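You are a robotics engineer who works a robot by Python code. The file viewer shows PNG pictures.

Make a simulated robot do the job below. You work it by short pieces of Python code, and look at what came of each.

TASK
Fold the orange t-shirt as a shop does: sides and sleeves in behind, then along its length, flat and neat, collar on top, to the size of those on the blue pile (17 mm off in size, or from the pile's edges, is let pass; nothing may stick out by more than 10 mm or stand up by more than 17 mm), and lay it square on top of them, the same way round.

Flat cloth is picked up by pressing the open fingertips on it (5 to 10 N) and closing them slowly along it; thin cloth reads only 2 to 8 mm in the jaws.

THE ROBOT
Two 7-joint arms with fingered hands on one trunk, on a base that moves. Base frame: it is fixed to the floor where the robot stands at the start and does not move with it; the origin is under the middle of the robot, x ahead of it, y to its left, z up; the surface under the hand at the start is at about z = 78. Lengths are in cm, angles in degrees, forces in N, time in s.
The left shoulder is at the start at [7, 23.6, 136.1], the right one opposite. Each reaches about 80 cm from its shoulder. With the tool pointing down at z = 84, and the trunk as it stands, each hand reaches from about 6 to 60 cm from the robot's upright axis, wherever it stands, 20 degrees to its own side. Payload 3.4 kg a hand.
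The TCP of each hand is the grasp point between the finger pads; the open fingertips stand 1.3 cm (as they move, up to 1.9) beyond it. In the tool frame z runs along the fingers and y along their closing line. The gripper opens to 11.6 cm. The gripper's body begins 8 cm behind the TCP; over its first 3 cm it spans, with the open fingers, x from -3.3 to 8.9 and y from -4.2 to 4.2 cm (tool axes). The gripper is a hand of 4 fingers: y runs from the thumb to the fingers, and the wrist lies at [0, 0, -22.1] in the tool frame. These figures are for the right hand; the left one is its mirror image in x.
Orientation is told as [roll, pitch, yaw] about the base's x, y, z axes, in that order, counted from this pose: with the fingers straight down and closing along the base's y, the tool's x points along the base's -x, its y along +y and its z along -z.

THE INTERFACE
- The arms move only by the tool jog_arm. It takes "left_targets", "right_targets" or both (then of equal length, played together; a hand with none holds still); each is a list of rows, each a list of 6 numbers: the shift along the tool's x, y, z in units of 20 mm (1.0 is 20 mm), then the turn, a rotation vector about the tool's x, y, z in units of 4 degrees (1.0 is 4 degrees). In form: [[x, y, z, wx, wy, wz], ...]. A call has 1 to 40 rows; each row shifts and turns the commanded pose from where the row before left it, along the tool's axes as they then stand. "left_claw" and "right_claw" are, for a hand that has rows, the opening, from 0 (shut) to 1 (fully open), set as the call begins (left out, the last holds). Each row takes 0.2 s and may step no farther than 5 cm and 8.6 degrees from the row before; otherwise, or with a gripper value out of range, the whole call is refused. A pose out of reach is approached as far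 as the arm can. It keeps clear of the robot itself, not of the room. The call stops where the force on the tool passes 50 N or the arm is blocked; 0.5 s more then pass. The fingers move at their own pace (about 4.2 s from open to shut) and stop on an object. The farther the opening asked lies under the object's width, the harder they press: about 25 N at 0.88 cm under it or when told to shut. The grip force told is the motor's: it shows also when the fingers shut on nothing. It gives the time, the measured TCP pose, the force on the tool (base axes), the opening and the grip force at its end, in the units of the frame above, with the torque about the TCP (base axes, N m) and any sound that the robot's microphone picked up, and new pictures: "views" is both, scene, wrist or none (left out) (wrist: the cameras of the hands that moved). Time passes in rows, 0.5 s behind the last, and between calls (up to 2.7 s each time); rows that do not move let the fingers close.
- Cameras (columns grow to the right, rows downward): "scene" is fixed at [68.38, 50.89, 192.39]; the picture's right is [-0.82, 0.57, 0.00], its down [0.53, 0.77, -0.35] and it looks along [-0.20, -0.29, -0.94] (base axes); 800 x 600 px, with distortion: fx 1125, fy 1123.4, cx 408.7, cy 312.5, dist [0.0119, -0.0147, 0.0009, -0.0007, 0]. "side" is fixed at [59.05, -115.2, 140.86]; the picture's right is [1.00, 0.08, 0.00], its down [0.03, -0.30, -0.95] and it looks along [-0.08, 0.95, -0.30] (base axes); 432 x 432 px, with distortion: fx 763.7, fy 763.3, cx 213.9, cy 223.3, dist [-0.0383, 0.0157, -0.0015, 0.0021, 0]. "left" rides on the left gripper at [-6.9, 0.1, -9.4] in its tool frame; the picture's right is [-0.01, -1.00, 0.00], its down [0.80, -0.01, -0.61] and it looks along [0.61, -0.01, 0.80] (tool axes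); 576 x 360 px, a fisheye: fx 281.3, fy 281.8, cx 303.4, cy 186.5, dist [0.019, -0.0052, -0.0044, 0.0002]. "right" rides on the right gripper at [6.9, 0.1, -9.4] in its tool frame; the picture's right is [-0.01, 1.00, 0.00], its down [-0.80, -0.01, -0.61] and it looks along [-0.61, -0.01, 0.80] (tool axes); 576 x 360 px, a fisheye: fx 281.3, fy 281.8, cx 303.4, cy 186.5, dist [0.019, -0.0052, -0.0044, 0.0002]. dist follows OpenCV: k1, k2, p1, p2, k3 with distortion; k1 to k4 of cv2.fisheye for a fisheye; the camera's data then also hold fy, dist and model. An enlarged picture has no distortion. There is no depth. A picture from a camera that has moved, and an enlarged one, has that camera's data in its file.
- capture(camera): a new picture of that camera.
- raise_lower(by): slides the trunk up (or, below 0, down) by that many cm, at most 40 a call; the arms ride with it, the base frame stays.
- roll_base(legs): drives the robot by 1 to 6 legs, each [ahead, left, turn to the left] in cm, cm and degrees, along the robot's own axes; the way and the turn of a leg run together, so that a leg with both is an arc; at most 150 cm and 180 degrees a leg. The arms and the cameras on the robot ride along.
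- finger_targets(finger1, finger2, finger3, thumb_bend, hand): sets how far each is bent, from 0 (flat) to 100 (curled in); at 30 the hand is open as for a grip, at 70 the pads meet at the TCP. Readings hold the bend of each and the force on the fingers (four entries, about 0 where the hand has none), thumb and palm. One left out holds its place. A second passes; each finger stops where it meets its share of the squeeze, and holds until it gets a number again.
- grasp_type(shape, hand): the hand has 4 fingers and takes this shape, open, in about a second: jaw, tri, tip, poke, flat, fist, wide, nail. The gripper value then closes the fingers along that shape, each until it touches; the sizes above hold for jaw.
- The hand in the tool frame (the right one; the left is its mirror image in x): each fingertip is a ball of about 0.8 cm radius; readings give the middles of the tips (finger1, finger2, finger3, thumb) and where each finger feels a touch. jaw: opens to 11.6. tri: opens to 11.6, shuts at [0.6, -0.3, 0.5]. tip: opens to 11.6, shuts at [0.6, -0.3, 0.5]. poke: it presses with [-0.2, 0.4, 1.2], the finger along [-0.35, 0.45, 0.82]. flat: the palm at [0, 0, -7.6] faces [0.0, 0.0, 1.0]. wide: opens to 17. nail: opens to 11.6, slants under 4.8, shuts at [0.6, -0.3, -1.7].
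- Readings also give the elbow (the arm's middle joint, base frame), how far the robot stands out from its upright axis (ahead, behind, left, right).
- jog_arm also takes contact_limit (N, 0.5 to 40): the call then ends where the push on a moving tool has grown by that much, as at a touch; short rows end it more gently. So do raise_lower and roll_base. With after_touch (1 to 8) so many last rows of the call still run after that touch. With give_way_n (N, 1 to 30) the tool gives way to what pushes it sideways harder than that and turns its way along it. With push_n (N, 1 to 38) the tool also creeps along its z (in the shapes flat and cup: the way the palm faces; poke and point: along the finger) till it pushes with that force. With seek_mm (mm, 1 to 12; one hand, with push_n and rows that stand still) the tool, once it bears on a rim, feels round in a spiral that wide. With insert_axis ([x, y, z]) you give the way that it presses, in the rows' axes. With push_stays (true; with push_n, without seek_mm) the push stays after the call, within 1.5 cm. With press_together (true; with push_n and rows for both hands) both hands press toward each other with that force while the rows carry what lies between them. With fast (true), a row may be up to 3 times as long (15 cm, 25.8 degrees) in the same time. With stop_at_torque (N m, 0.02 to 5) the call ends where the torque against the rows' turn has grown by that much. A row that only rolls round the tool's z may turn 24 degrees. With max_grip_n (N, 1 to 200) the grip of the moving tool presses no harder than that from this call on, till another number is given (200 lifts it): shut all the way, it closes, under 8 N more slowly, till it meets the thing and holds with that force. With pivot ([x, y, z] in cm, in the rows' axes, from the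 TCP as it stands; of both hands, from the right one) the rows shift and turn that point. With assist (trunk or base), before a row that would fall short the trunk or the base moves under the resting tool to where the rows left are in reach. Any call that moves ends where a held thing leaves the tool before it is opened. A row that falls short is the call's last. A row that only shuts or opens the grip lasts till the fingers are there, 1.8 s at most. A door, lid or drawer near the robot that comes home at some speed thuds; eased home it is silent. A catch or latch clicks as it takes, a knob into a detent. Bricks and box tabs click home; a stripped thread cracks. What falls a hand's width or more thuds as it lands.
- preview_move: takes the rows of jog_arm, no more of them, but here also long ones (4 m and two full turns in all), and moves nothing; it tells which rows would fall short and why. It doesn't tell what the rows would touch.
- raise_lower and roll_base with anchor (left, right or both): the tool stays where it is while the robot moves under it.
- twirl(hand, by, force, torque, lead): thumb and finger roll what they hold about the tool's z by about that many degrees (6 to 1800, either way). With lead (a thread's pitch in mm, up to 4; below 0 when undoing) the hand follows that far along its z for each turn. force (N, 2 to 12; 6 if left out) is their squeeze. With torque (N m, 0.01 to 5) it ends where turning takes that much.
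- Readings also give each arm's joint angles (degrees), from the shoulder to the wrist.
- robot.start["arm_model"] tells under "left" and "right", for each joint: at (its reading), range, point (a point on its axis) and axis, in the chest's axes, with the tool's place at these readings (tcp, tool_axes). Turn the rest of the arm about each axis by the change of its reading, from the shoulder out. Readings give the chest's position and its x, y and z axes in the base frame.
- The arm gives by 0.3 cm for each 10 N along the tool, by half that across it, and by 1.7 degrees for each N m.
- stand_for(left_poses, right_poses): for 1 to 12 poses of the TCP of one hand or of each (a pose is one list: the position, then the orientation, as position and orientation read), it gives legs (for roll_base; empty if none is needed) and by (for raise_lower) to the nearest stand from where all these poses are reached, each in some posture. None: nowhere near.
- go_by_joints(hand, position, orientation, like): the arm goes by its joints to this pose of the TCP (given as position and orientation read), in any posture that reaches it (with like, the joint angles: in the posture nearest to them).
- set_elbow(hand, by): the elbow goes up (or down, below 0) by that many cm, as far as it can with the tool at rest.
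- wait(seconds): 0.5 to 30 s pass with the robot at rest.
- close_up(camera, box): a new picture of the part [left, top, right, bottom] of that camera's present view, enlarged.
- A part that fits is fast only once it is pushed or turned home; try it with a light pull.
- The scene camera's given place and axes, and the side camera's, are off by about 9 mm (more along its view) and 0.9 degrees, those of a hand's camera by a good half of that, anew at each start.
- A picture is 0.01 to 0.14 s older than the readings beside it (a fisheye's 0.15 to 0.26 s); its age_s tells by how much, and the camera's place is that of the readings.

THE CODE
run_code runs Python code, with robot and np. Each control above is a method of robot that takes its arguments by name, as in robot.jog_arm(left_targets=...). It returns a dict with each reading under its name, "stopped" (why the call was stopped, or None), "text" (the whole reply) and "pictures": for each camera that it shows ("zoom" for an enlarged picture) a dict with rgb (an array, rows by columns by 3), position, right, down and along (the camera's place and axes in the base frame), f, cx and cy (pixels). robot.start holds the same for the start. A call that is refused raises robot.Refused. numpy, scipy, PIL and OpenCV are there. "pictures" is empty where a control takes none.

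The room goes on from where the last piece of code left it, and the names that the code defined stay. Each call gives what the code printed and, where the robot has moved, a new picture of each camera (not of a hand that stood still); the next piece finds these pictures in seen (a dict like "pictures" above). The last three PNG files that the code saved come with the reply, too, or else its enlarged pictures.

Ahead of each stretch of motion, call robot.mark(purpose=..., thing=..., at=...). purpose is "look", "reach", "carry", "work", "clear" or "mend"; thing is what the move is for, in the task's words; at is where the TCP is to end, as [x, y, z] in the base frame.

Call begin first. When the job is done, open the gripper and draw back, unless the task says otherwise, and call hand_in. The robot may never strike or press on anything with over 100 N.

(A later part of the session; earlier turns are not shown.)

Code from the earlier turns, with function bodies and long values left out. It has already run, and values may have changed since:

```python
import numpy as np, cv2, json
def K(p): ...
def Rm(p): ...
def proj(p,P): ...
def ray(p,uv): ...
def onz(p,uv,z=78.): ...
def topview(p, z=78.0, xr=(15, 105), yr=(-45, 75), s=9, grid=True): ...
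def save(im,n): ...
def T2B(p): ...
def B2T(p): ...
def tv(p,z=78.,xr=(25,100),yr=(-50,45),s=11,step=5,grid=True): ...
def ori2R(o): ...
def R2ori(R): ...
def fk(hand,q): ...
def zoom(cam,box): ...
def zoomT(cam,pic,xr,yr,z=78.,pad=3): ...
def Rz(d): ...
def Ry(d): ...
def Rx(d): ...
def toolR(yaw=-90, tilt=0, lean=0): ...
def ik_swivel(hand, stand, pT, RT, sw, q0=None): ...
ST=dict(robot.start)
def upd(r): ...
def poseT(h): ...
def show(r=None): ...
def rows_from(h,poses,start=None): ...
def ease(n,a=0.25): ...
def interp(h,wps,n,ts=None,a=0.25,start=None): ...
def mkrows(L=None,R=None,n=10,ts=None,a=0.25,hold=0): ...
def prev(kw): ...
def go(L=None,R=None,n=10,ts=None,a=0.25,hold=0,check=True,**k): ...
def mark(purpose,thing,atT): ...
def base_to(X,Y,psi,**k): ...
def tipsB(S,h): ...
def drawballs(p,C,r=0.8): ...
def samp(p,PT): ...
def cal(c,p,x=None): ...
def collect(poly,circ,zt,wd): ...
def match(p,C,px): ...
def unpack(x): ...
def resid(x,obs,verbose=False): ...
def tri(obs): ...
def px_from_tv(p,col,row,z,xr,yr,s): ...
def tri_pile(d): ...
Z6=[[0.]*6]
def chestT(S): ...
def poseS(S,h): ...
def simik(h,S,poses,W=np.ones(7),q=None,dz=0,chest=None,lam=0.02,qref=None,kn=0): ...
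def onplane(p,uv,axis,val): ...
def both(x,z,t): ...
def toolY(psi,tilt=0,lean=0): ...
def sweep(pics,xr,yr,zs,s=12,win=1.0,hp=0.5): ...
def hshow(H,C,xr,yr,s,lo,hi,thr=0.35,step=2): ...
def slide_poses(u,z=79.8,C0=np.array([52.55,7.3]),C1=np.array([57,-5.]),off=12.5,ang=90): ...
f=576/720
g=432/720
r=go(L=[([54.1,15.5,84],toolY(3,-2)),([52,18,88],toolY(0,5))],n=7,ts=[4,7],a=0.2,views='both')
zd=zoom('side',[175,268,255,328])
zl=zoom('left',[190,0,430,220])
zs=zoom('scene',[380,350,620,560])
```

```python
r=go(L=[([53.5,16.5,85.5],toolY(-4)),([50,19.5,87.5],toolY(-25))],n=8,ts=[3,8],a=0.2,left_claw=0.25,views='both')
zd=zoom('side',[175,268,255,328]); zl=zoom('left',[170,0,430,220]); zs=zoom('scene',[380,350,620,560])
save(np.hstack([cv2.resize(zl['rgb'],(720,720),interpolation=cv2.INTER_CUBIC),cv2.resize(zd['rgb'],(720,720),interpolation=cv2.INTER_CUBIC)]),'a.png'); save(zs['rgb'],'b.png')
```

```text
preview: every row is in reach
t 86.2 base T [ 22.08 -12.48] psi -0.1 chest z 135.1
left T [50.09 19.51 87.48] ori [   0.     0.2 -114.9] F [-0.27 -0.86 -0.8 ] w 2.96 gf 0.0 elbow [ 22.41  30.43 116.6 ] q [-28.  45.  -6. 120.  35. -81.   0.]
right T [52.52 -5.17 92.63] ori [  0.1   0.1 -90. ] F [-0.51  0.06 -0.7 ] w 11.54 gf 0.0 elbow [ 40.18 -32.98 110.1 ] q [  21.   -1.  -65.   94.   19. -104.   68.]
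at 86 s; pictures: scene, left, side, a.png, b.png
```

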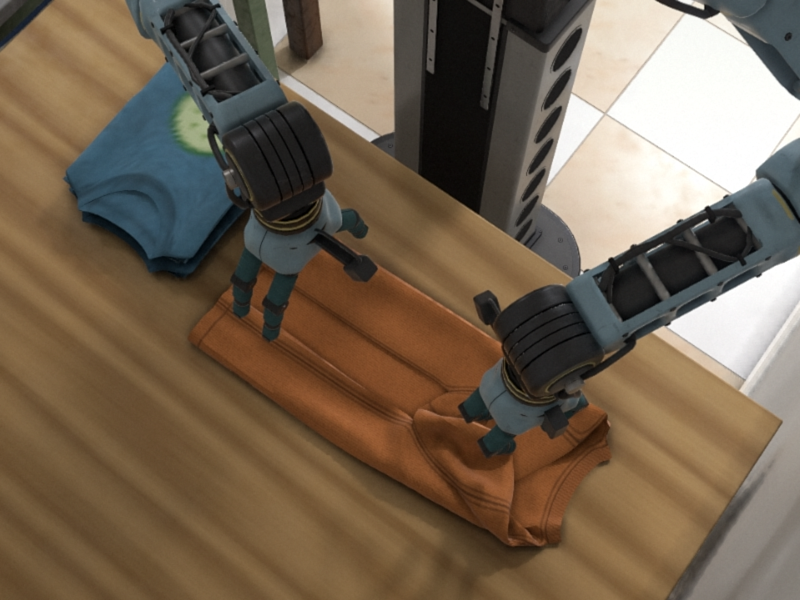

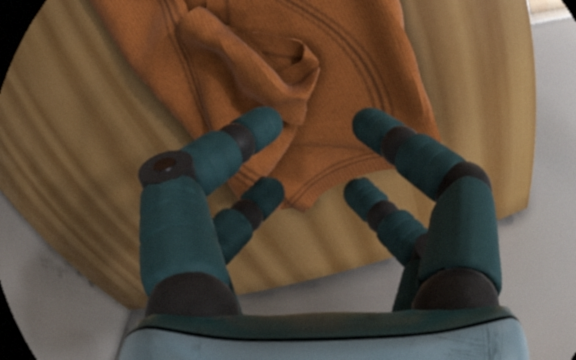

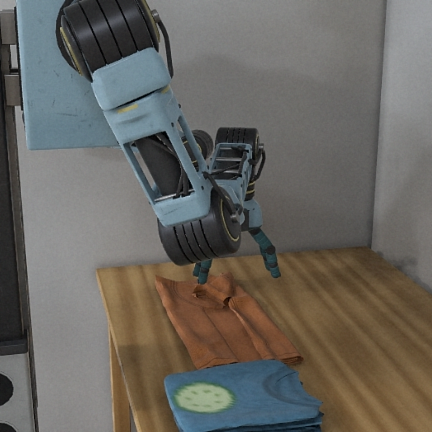

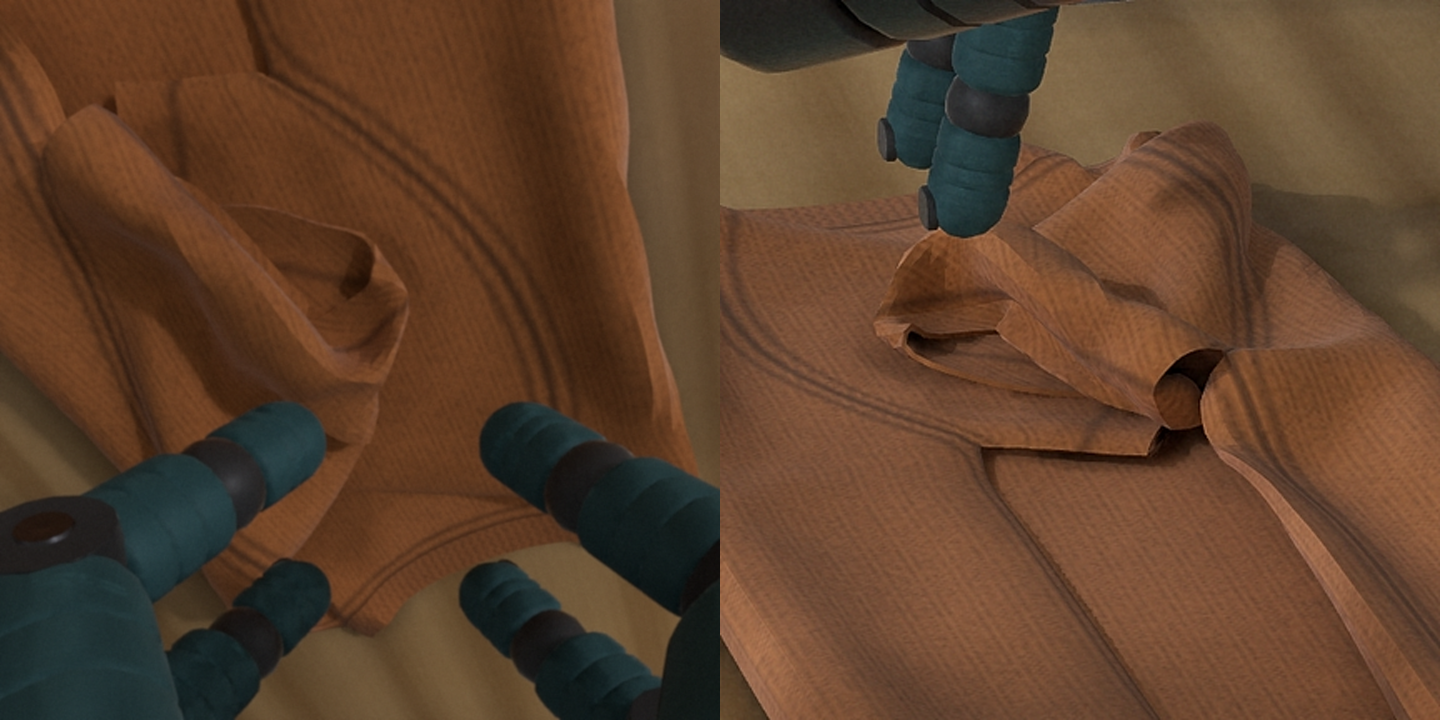

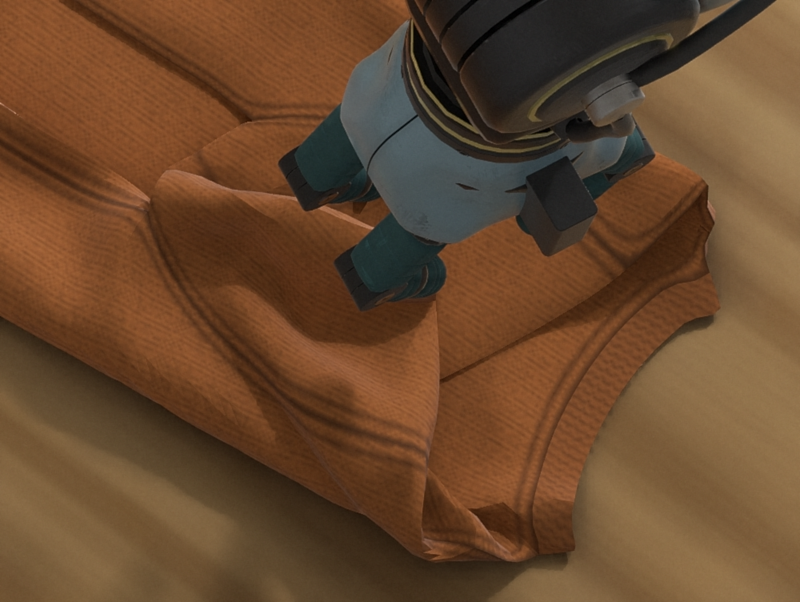

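```python
cl,cs_,cd=cal('left',zl),cal('scene',zs),cal('side',zd)
def t2(a,b): return tri([(cl,(a[0]*f,a[1]*f)),(cd,((b[0]-720)*g,b[1]*g))])
for n,a,b in [('corner',(406,300),(875,322)),('mouth',(372,250),(908,335)),('mouth2',(370,240),(905,350)),('wall',(400,335),(897,270)),('walltop',(380,382),(940,232)),('s1 armpit',(262,72),(981,447)),('s1 cuff',(117,82),(1150,455))]:
    print(n,t2(a,b))
save(np.hstack([tv(cl,z=z,xr=(42,62),yr=(8,28),s=34,step=1) for z in (79.7,81.2)]),'a.png')
```

```text
corner (array([48.75, 17.42, 79.25]), [0.17, 0.17])
mouth (array([49.14, 15.82, 79.53]), [0.24, 0.24])
mouth2 (array([49.07, 15.63, 79.25]), [0.2, 0.2])
wall (array([49.28, 17.93, 80.28]), [0.27, 0.27])
walltop (array([50.35, 18.72, 80.79]), [0.37, 0.37])
s1 armpit (array([49.98, 11.38, 78.56]), [0.18, 0.18])
s1 cuff (array([53.43, 10.04, 78.53]), [0.29, 0.29])
at 86 s; pictures: a.png
```

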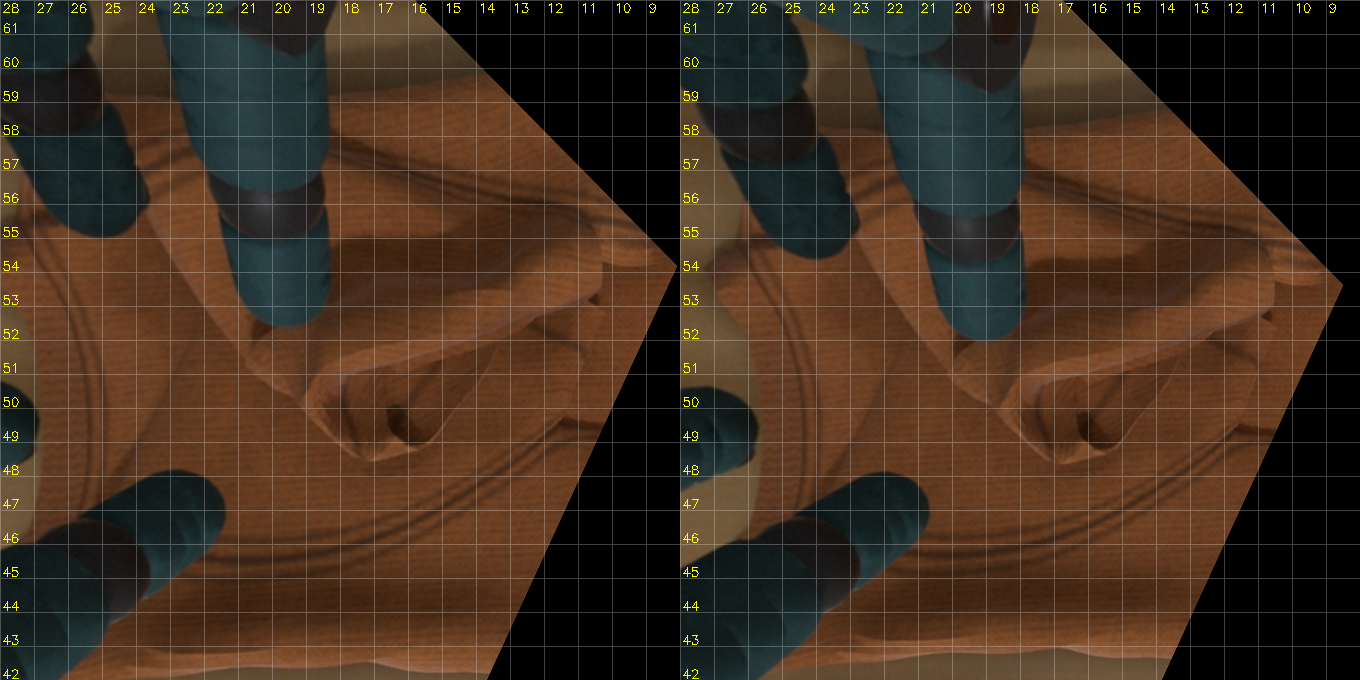

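```python
Rt=toolR(-180,-15)
wl=[([48.5,17.5,86],toolR(-160,-10)),([47.9,16.7,83.5],Rt),([47.9,16.7,80.9],Rt)]; ts=[7,11,14]
o=simik('left',ST,interp('left',wl,14,ts)); print(np.round(o[-1][0]),o[-1][1],max(k[1][1] for k in o))
if max(k[1][1] for k in o)<32:
    mark('mend','orange t-shirt, tip of the rucked sleeve',[47.9,16.7,80.9])
    r=go(L=wl,n=14,ts=ts,a=0.15,left_claw=0.31,views='both')
    zd=zoom('side',[175,268,255,328]); zl=zoom('left',[190,80,430,280])
    save(np.hstack([cv2.resize(zl['rgb'],(720,720),interpolation=cv2.INTER_CUBIC),cv2.resize(zd['rgb'],(720,720),interpolation=cv2.INTER_CUBIC)]),'a.png')
```

```text
[ -6.  46. -33. 100.  44. -83. -60.] [ 29.25  29.96 114.93] 31.955749270152946
preview: every row is in reach
t 89.3 base T [ 22.08 -12.48] psi -0.1 chest z 135.1
left T [47.83 16.75 80.93] ori [  0.4 -14.9 179.7] F [-0.36  0.85 -0.5 ] w 3.6 gf 0.1 elbow [ 29.28  30.23 115.3 ] q [ -7.  47. -33. 101.  44. -82. -59.]
right T [52.53 -5.19 92.63] ori [  0.1   0.1 -90. ] F [-0.29  0.09 -0.8 ] w 11.54 gf 0.1 elbow [ 40.18 -32.98 110.1 ] q [  21.   -1.  -65.   94.   19. -104.   68.]
at 89 s; pictures: scene, left, side, a.png
```

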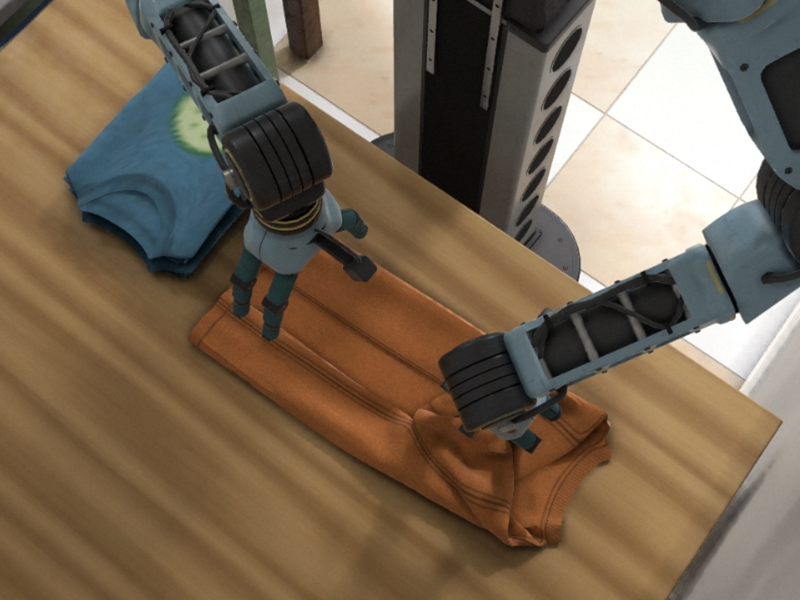

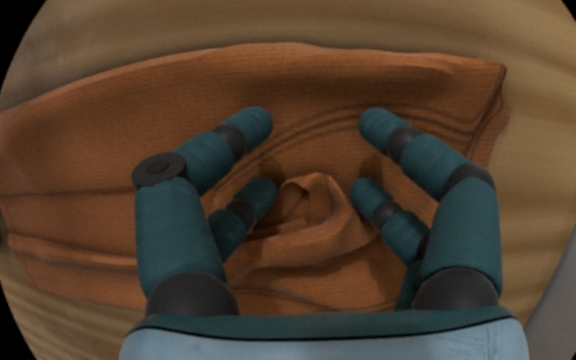

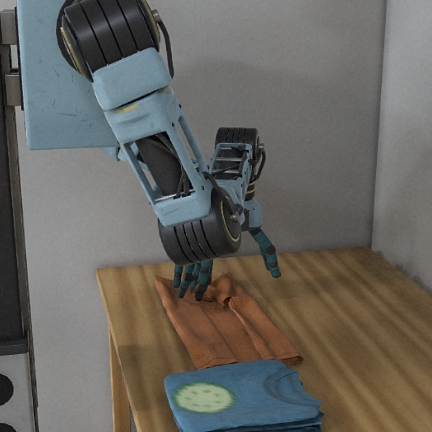

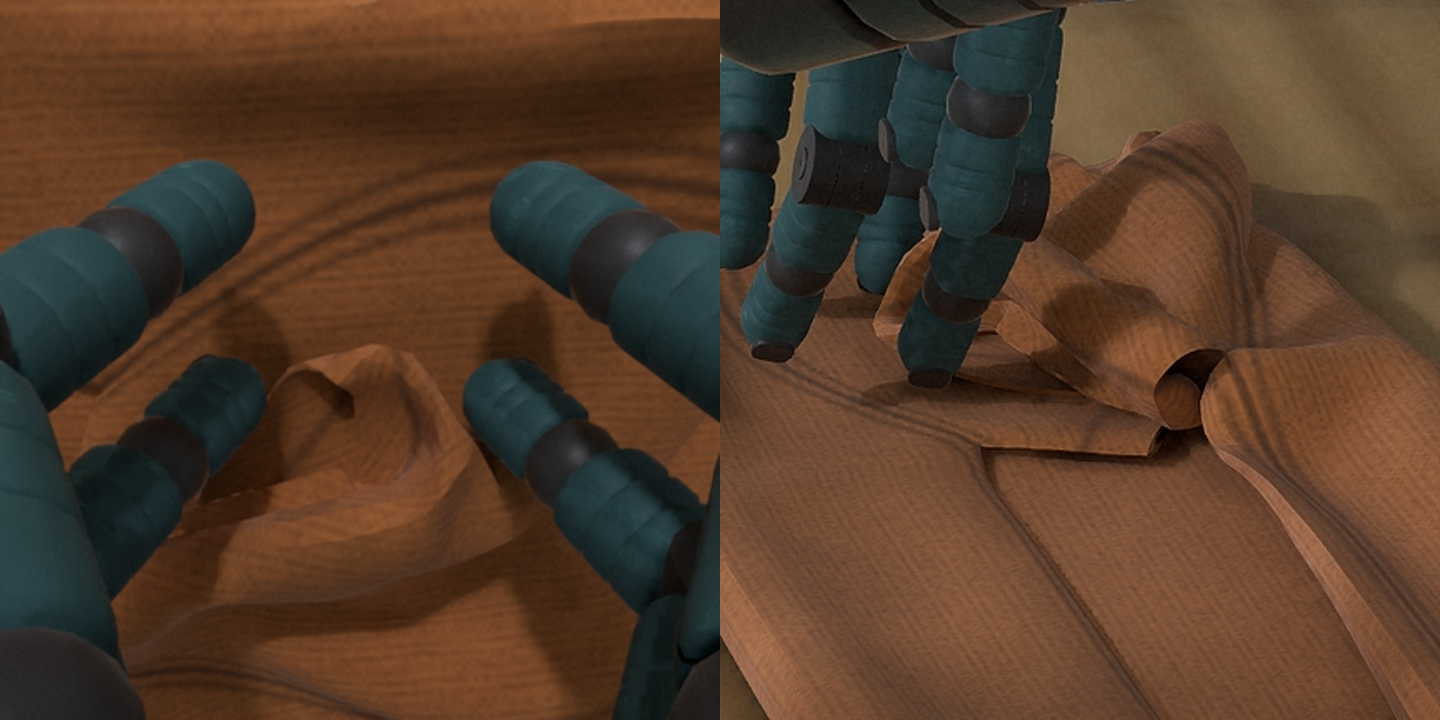

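```python
r=go(L=[([48.05,16.75,80.7],Rt)],n=1,a=0,check=False)
r=upd(robot.jog_arm(left_targets=Z6*3,left_claw=0.0,max_grip_n=10)); show(r)
r=go(L=[([47.2,17.0,82.0],Rt),([44.8,17.6,82.3],Rt)],n=8,ts=[3,8],a=0.2,views='both')
zd=zoom('side',[160,262,260,332]); zl=zoom('left',[190,80,430,300]); zs=zoom('scene',[300,330,630,580])
save(np.hstack([cv2.resize(zl['rgb'],(720,720),interpolation=cv2.INTER_CUBIC),cv2.resize(zd['rgb'],(720,720),interpolation=cv2.INTER_CUBIC)]),'a.png'); save(tv(cal('scene',zs),z=78.7,xr=(40,66),yr=(-4,32),s=26,step=2),'c.png')
```

```text
t 90.1 base T [ 22.08 -12.48] psi -0.1 chest z 135.1
left T [48.01 16.68 80.74] ori [  0.  -15.3 179.8] F [-1.02  0.75  0.2 ] w 3.6 gf 0.1 elbow [ 29.53  30.04 115.  ] q [ -6.  47. -34. 100.  44. -82. -60.]
right T [52.53 -5.19 92.63] ori [  0.1   0.1 -90. ] F [-0.29  0.09 -0.8 ] w 11.54 gf 0.0 elbow [ 40.18 -32.98 110.1 ] q [  21.   -1.  -65.   94.   19. -104.   68.]
t 92.6 base T [ 22.08 -12.48] psi -0.1 chest z 135.1
left T [48.01 16.69 80.7 ] ori [  0.  -15.3 179.8] F [-0.93  0.72  0.2 ] w 0.0 gf 10.1 elbow [ 29.53  30.04 115.  ] q [ -6.  46. -34. 100.  44. -82. -60.]
right T [52.52 -5.18 92.63] ori [  0.1   0.1 -90. ] F [-0.22 -0.03 -0.9 ] w 11.54 gf 0.0 elbow [ 40.18 -32.98 110.1 ] q [  21.   -1.  -65.   94.   19. -104.   68.]
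preview: every row is in reach
t 94.8 base T [ 22.08 -12.48] psi -0.1 chest z 135.1
left T [44.83 17.57 82.3 ] ori [  -0.3  -14.9 -179.6] F [ 0.12  0.38 -0.6 ] w 0.0 gf 10.2 elbow [ 27.48  32.17 117.4 ] q [-13.  53. -31. 109.  45. -80. -56.]
right T [52.53 -5.18 92.63] ori [  0.1   0.1 -90. ] F [-0.54 -0.04 -0.6 ] w 11.54 gf 0.2 elbow [ 40.18 -32.98 110.1 ] q [  21.   -1.  -65.   94.   19. -104.   68.]
at 95 s; pictures: scene, left, side, a.png, c.png
```

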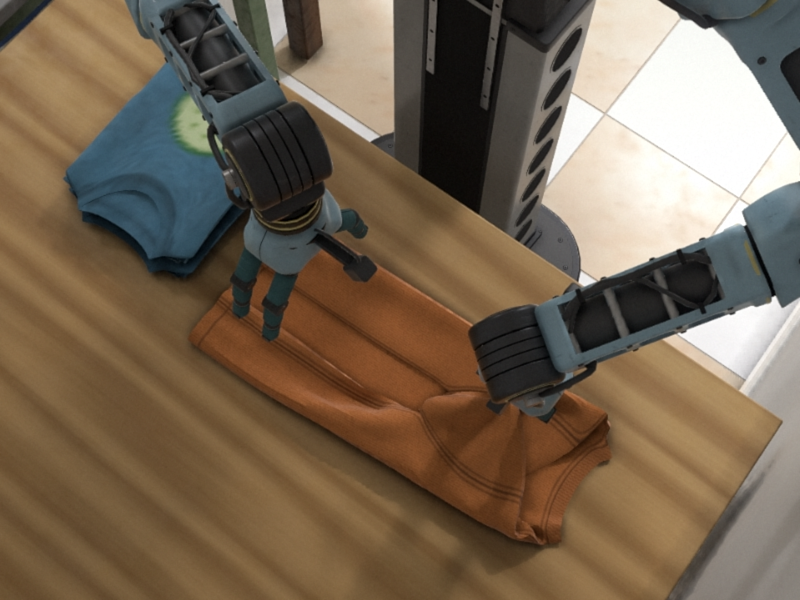

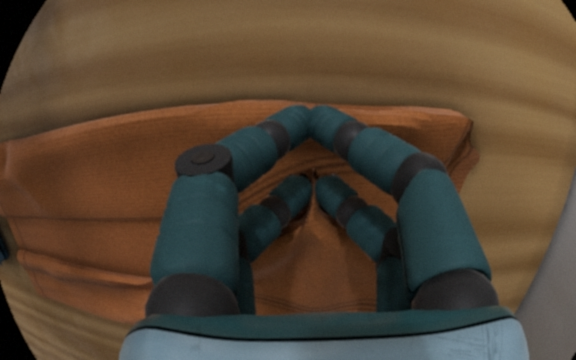

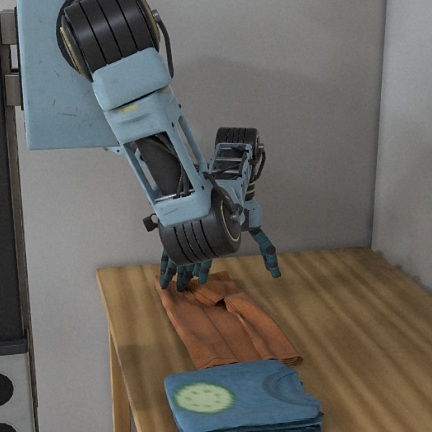

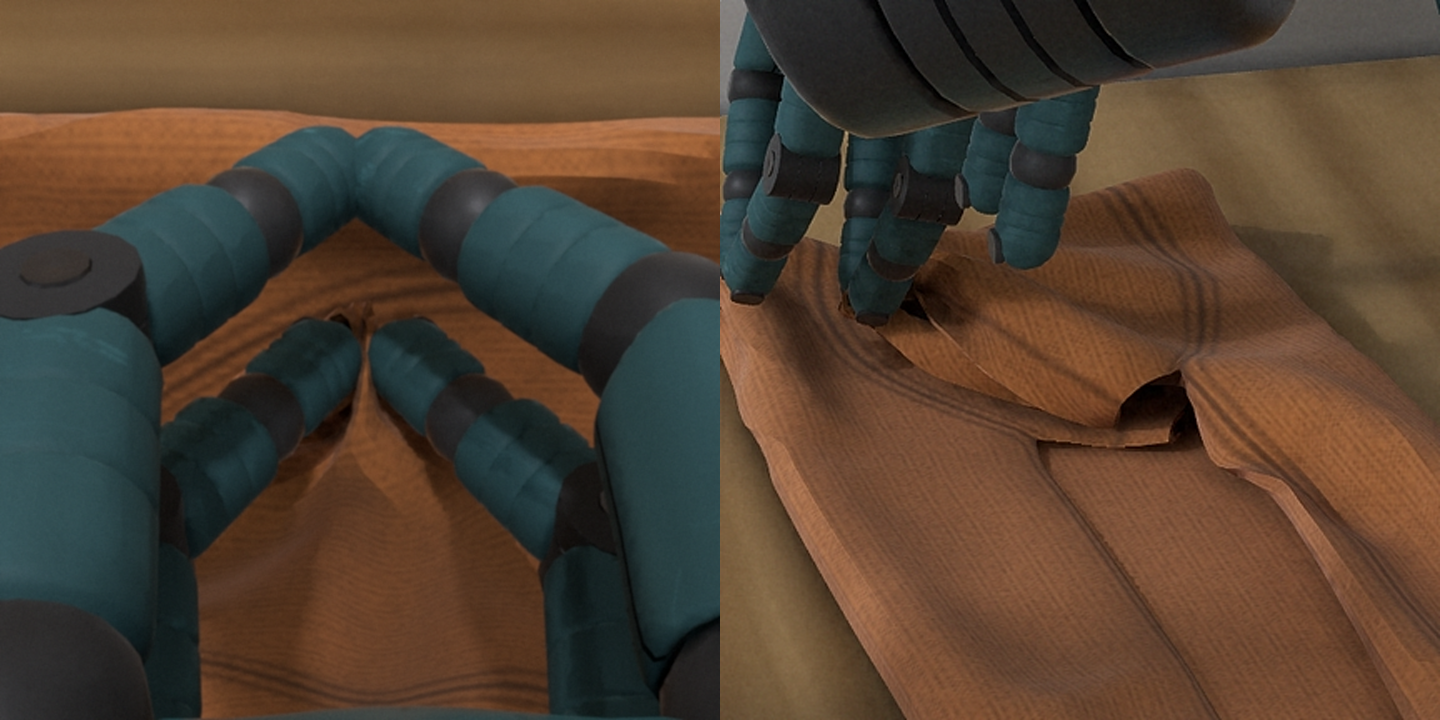

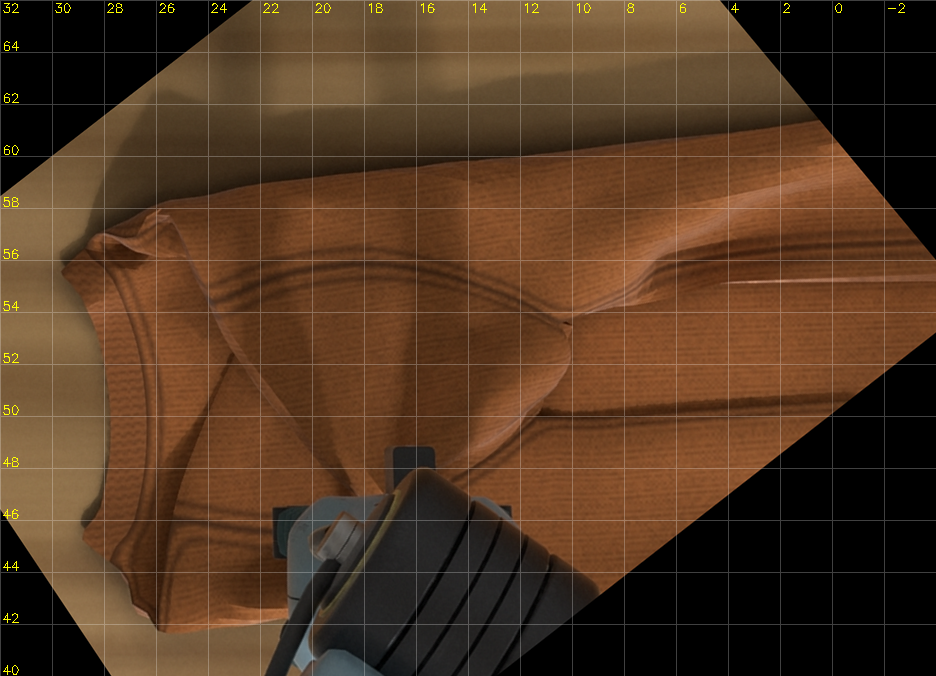

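```python
r=go(L=[([45.2,17.6,81.1],Rt)],n=3,a=0.3,check=False)
wl=[([45.2,17.6,81.15],Rt),([45.6,17.5,84.5],toolR(-178,-12)),([47.5,18,88],toolR(-150,-6))]; ts=[3,7,11]
o=simik('left',ST,interp('left',wl,11,ts,0.1)); print(np.round(o[-1][0]),o[-1][1],max(k[1][1] for k in o))
```

```text
t 98.3 base T [ 22.08 -12.48] psi -0.1 chest z 135.1
left T [45.14 17.61 81.09] ori [ -0.2 -15.  179.9] F [-0.48  0.47 -0.4 ] w 0.0 gf 10.3 elbow [ 27.71  31.57 116.7 ] q [-12.  51. -32. 106.  44. -79. -57.]
right T [52.52 -5.18 92.63] ori [  0.1   0.1 -90. ] F [-0.19  0.06 -0.8 ] w 11.54 gf 0.0 elbow [ 40.18 -32.98 110.1 ] q [  21.   -1.  -65.   94.   19. -104.   68.]
[-23.  57. -17. 121.  44. -81. -24.] [ 25.46  33.68 119.57] 33.6834405929462
at 98 s; pictures: scene, left, side
```

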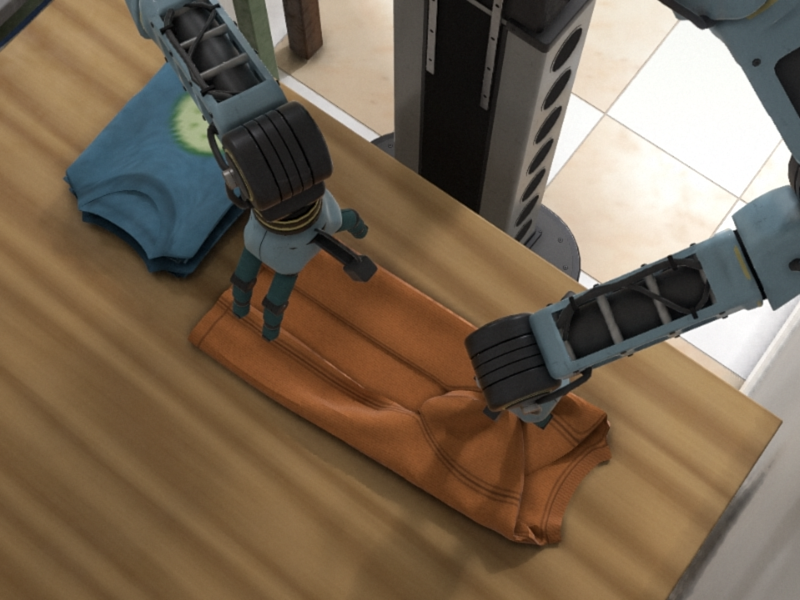

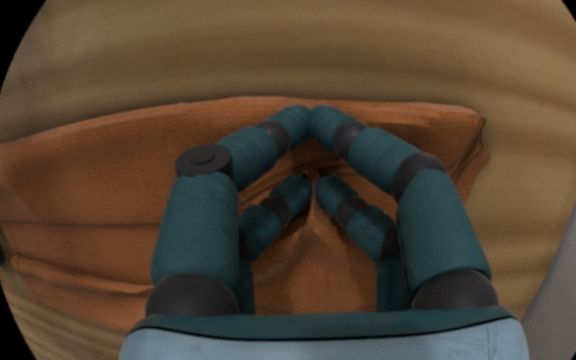

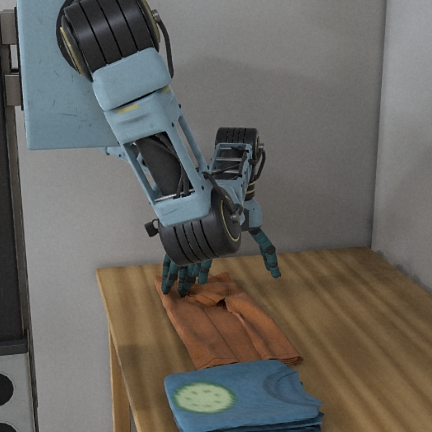

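```python
r=upd(robot.set_elbow(hand='left',by=-5)); show(r)
wl=[([45.2,17.6,81.15],Rt),([45.6,17.5,84.5],toolR(-178,-12)),([47.5,18.3,88],toolR(-150,-6))]; ts=[3,7,11]
o=simik('left',ST,interp('left',wl,11,ts,0.1)); print(np.round(o[-1][0]),o[-1][1],max(k[1][1] for k in o))
if max(k[1][1] for k in o)<31:
    mark('clear','orange t-shirt, sleeve tip',[47.5,18.3,88])
    r=go(L=wl,n=11,ts=ts,a=0.1,left_claw=0.2,max_grip_n=25)
    mark('reach','orange t-shirt, folded strip',[51.2,19.7,79.8])
    wl=[([51.2,19.7,92.7],toolY(3.2))]; wr=[([52.6,-5.25,92.7],toolY(3.2))]
    o=simik('left',ST,interp('left',wl,10)); print(np.round(o[-1][0]),o[-1][1],max(k[1][1] for k in o))
    if max(k[1][1] for k in o)<32:
        r=go(L=wl,R=wr,n=10,a=0.2,left_claw=1.0,views='both')
        zd=zoom('side',[150,262,260,332]); zl=zoom('left',[170,0,450,200]); zs=zoom('scene',[150,180,640,600])
        save(np.hstack([cv2.resize(zl['rgb'],(720,720),interpolation=cv2.INTER_CUBIC),cv2.resize(zd['rgb'],(720,720),interpolation=cv2.INTER_CUBIC)]),'a.png'); save(tv(cal('scene',zs),z=78.7,xr=(38,68),yr=(-20,34),s=19,step=2),'c.png')
```

```text
t 101.7 base T [ 22.08 -12.48] psi -0.1 chest z 135.14
left T [45.18 17.64 81.09] ori [  0.3 -15.  179.8] F [-0.73  0.34 -0.4 ] w 0.0 gf 9.7 elbow [ 22.64  24.58 112.  ] q [-22.  30. -10. 105.  28. -91. -74.]
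right T [52.55 -5.14 92.63] ori [  0.1   0.1 -90. ] F [ 0.38 -0.12 -0.6 ] w 11.54 gf 0.1 elbow [ 40.21 -32.88 110.2 ] q [  22.   -1.  -65.   94.   19. -104.   68.]
[-28.  24.   3. 121.  23. -97. -50.] [ 19.67  22.54 111.85] 25.084865037226074
preview: every row is in reach
t 105.3 base T [ 22.08 -12.48] psi -0.1 chest z 135.12
left T [47.49 18.28 88.  ] ori [  -3.1   -5.2 -149.8] F [-0.48  0.15 -0.7 ] w 2.35 gf 0.0 elbow [ 19.54  22.42 111.9 ] q [-29.  24.   3. 122.  23. -98. -50.]
right T [52.54 -5.16 92.63] ori [  0.1   0.1 -90. ] F [ 0.38 -0.12 -0.7 ] w 11.54 gf 0.1 elbow [ 40.21 -32.88 110.2 ] q [  22.   -1.  -65.   94.   19. -104.   68.]
[ -21.    5.   15.  126.   10. -107.   -7.] [ 21.84  14.18 108.73] 22.26866017900434
preview: every row is in reach
t 107.8 base T [ 22.08 -12.48] psi -0.1 chest z 135.1
left T [51.19 19.68 92.69] ori [  0.1   0.2 -86.8] F [-0.15 -0.48 -1.2 ] w 11.6 gf 0.0 elbow [ 21.67  13.97 108.8 ] q [ -22.    4.   15.  127.   10. -107.   -7.]
right T [52.62 -5.3  92.69] ori [  0.1   0.  -86.7] F [-0.55  0.59 -0.1 ] w 11.54 gf 0.0 elbow [ 40.46 -33.07 110.3 ] q [  22.   -1.  -65.   94.   20. -104.   65.]
at 108 s; pictures: scene, right, left, side, a.png, c.png
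```

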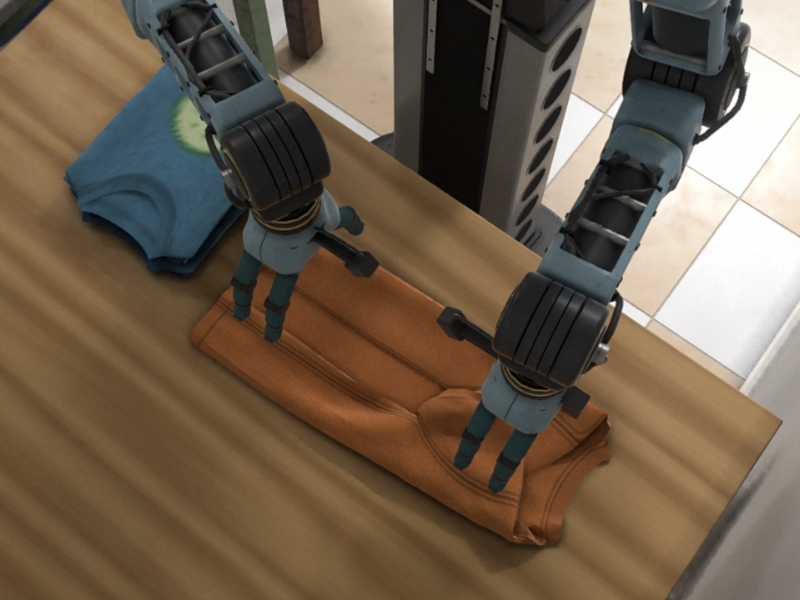

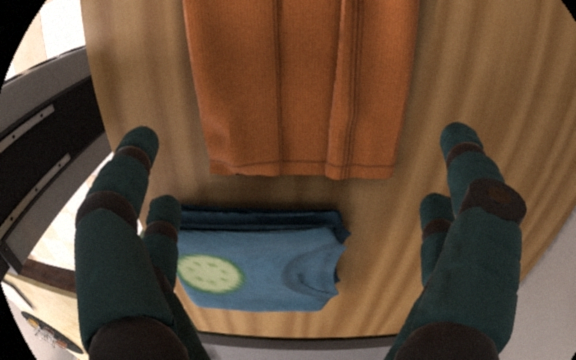

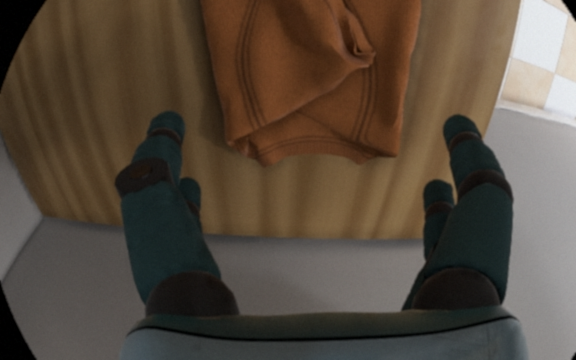

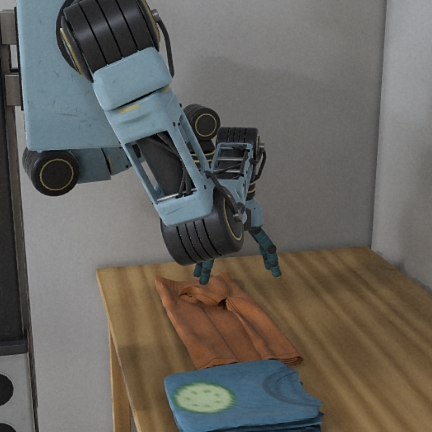

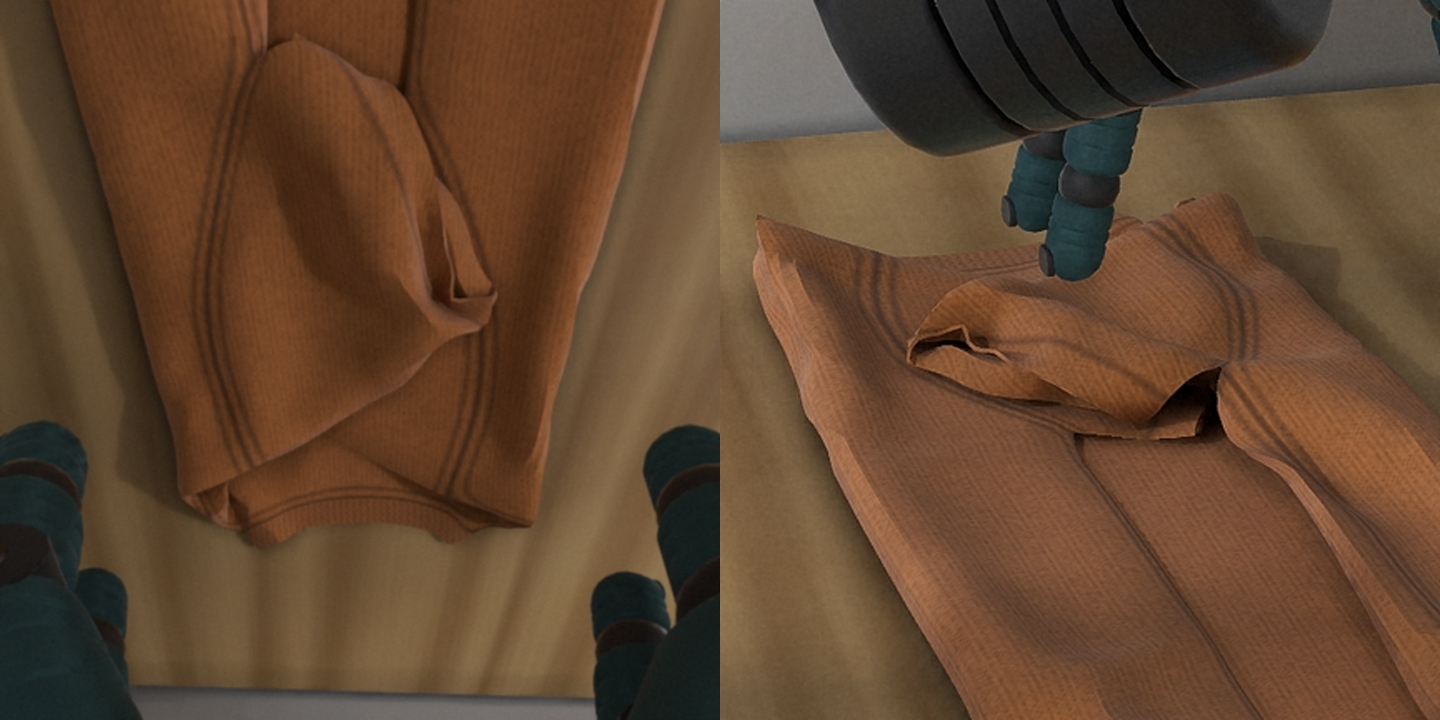

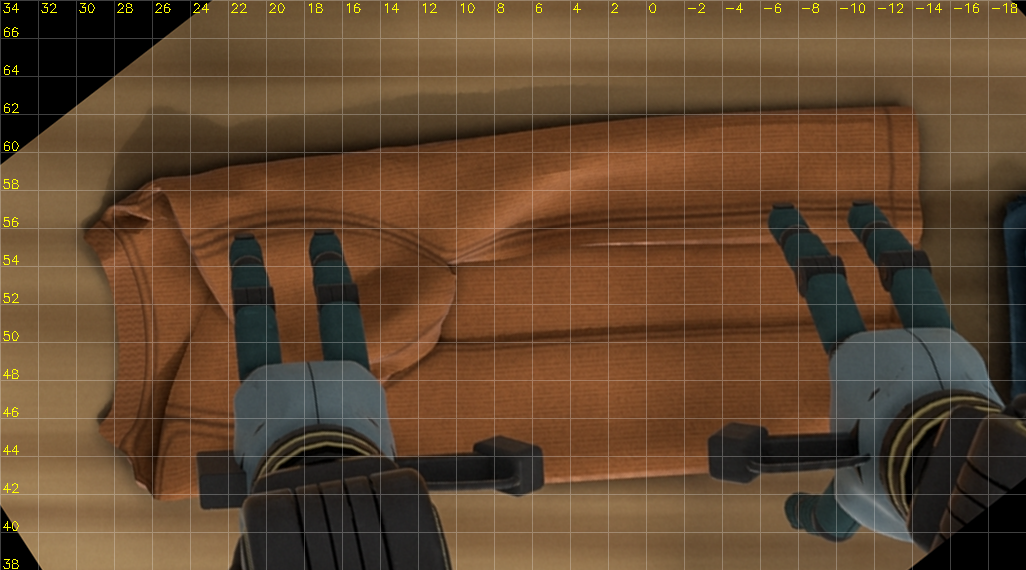

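```python
r=upd(robot.raise_lower(by=-10.5)); show(r)
r=go(L=[([51.1,19.7,80.1],toolY(3.2))],R=[([52.6,-5.25,79.9],toolY(3.2))],n=3,a=0.3)
r=upd(robot.jog_arm(left_targets=Z6*5,right_targets=Z6*5,push_n=5,views='both')); show(r)
def slide2(u,zl,zr,C0=np.array([51.85,7.22]),C1=np.array([57,-5.]),off=12.5,a0=3.4):
    th=a0+(90-a0)*u; sy=np.clip((u-0.35)/0.65,0,1); sy=sy*sy*(3-2*sy)
    c=np.array([C0[0]+(C1[0]-C0[0])*u,C0[1]+(C1[1]-C0[1])*sy,0]); d=Rz(th)@np.array([0,off,0.])
    return (c+d+[0,0,zl],toolY(th)),(c-d+[0,0,zr],toolY(th))
zl_,zr_=poseT('left')[0][2],poseT('right')[0][2]
us=ease(30,0.2); PS=[slide2(u,zl_,zr_) for u in us]
kw=dict(left_targets=rows_from('left',[p[0] for p in PS]),right_targets=rows_from('right',[p[1] for p in PS]))
prev(kw); print(np.array(kw['left_targets'])[:2],np.array(kw['right_targets'])[:2])
for i,h in enumerate(('left','right')):
    o=simik(h,ST,[p[i] for p in PS])
    for k in o[::7]+o[-1:]: print(h,np.round(k[0]),k[1],round(k[2],2))
```

```text
t 109.5 base T [ 22.08 -12.48] psi -0.1 chest z 124.62
left T [51.22 19.67 82.33] ori [  0.2   0.2 -86.9] F [-0.22 -0.03  0.  ] w 11.6 gf 0.0 elbow [21.74 13.85 98.3 ] q [ -22.    4.   15.  127.    9. -107.   -7.]
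right T [52.62 -5.25 82.31] ori [  0.1   0.1 -86.7] F [-0.13  0.57 -0.5 ] w 11.54 gf 0.1 elbow [ 40.46 -33.07  99.8 ] q [  22.   -1.  -65.   94.   20. -104.   65.]
preview: every row is in reach
t 110.9 base T [ 22.08 -12.48] psi -0.1 chest z 124.63
left T [51.06 19.7  80.02] ori [  0.    0.1 -86.9] F [ 0.16 -0.47  0.  ] w 11.6 gf 0.1 elbow [21.27 13.68 98.4 ] q [ -22.    4.   15.  124.    9. -102.   -7.]
right T [52.58 -5.26 79.84] ori [  0.    0.  -86.7] F [-0.48  0.47  0.4 ] w 11.54 gf 0.0 elbow [ 40.02 -33.14  99.6 ] q [  21.   -1.  -66.   91.   19. -100.   64.]
t 112.7 base T [ 22.08 -12.48] psi -0.1 chest z 124.63
left T [51.04 19.67 79.69] ori [  0.2   0.1 -86.8] F [ 0.35 -0.22  3.2 ] w 11.46 gf 0.1 elbow [21.17 13.71 98.4 ] q [ -23.    4.   15.  123.    9. -102.   -7.]
right T [52.57 -5.24 79.62] ori [  0.    0.1 -86.7] F [-0.03  0.22  3.4 ] w 11.54 gf 0.1 elbow [ 40.05 -33.04  99.6 ] q [ 21.  -1. -66.  90.  19. -99.  64.]
preview: every row is in reach
[[ 0.01  0.01  0.    0.05 -0.02 -0.13]
 [-0.   -0.07  0.    0.    0.   -0.23]] [[-0.01  0.05 -0.    0.   -0.02 -0.1 ]
 [-0.    0.13  0.    0.    0.   -0.23]]
left [ -22.    4.   15.  122.    9. -102.   -7.] [21.37 13.67 98.33] 0.0
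left [ -26.   -4.   17.  127.    4. -101.    5.] [19.3  10.06 98.91] 0.0
left [-33. -19.  13. 133.  -8. -96.  25.] [ 16.92   3.07 101.26] 0.0
left [-44. -23. -13. 132. -26. -90.  66.] [ 13.74  -0.08 104.64] 0.0
left [-42. -23. -24. 125. -33. -90.  95.] [ 14.41  -0.57 104.43] 0.0
left [-42. -23. -25. 125. -33. -90.  95.] [ 14.44  -0.58 104.41] 0.0
right [ 22.  -1. -66.  89.  20. -99.  64.] [ 40.05 -32.91  99.74] 0.0
right [ 31.  -4. -66.  78.  26. -95.  44.] [ 43.62 -31.55 101.91] 0.0
right [ 42. -11. -67.  59.  34. -87.  14.] [ 47.23 -28.47 105.68] 0.0
right [ 48.  -8. -68.  52.  41. -83. -17.] [ 49.23 -29.4  107.47] 0.0
right [ 52. -13. -70.  41.  44. -79. -38.] [ 49.82 -27.1  109.32] 0.0
right [ 52. -14. -70.  41.  44. -79. -38.] [ 49.82 -27.   109.37] 0.0
at 113 s; pictures: scene, right, left, side
```

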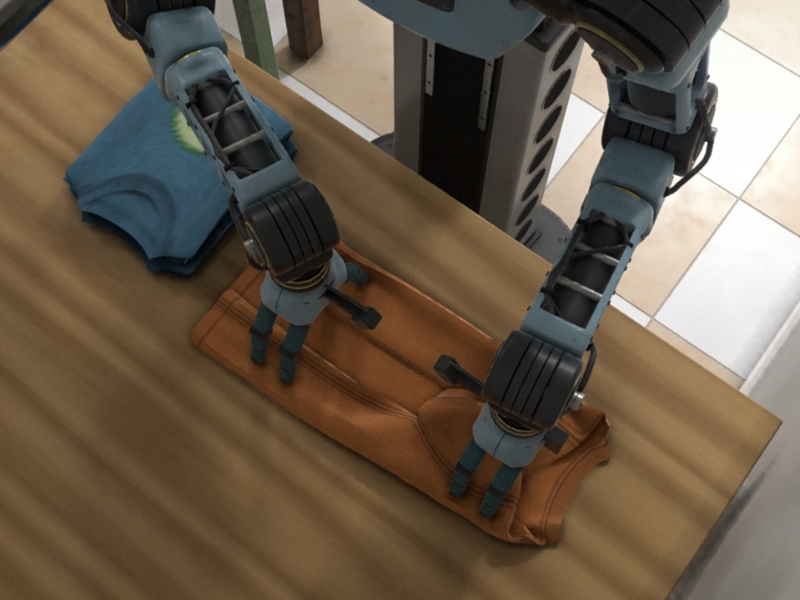

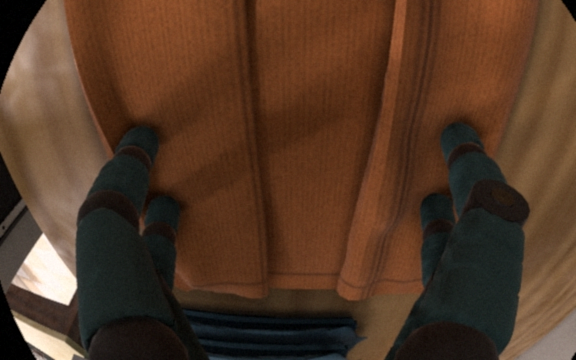

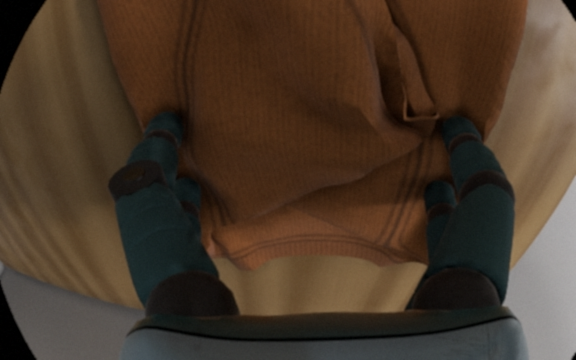

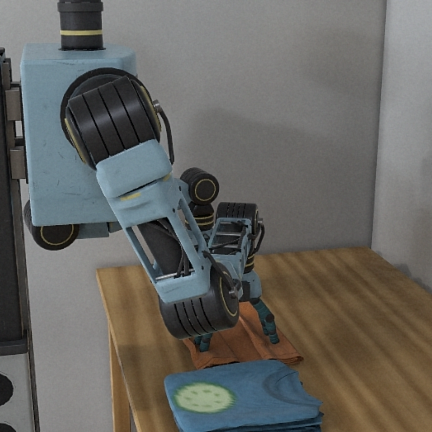

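```python
mark('carry','orange t-shirt, folded strip: slide it round to lie as the pile does',[44.5,-5,79.7])
us=0.36*ease(12,0.25); PS=[slide2(u,zl_,zr_) for u in us]
kw=dict(left_targets=rows_from('left',[p[0] for p in PS]),right_targets=rows_from('right',[p[1] for p in PS]))
r=upd(robot.jog_arm(**kw,push_n=4.5,views='both')); show(r)
zs=zoom('scene',[120,160,640,600]); save(tv(cal('scene',zs),z=78.7,xr=(30,84),yr=(-24,34),s=16,step=2),'c.png')
```

```text
t 115.8 base T [ 22.08 -12.48] psi -0.1 chest z 124.63
left T [46.66 17.48 79.72] ori [  0.3  -0.2 -55.5] F [0.84 0.99 3.6 ] w 11.54 gf 0.0 elbow [17.94  6.87 99.9 ] q [-30. -11.  17. 131.  -0. -99.  14.]
right T [60.76 -3.18 79.63] ori [  0.1   0.1 -55.9] F [-1.8  -0.37  4.5 ] w 11.57 gf 0.0 elbow [ 45.7  -29.81 103.7 ] q [ 36.  -8. -66.  69.  30. -91.  29.]
at 116 s; pictures: scene, right, left, side, c.png
```

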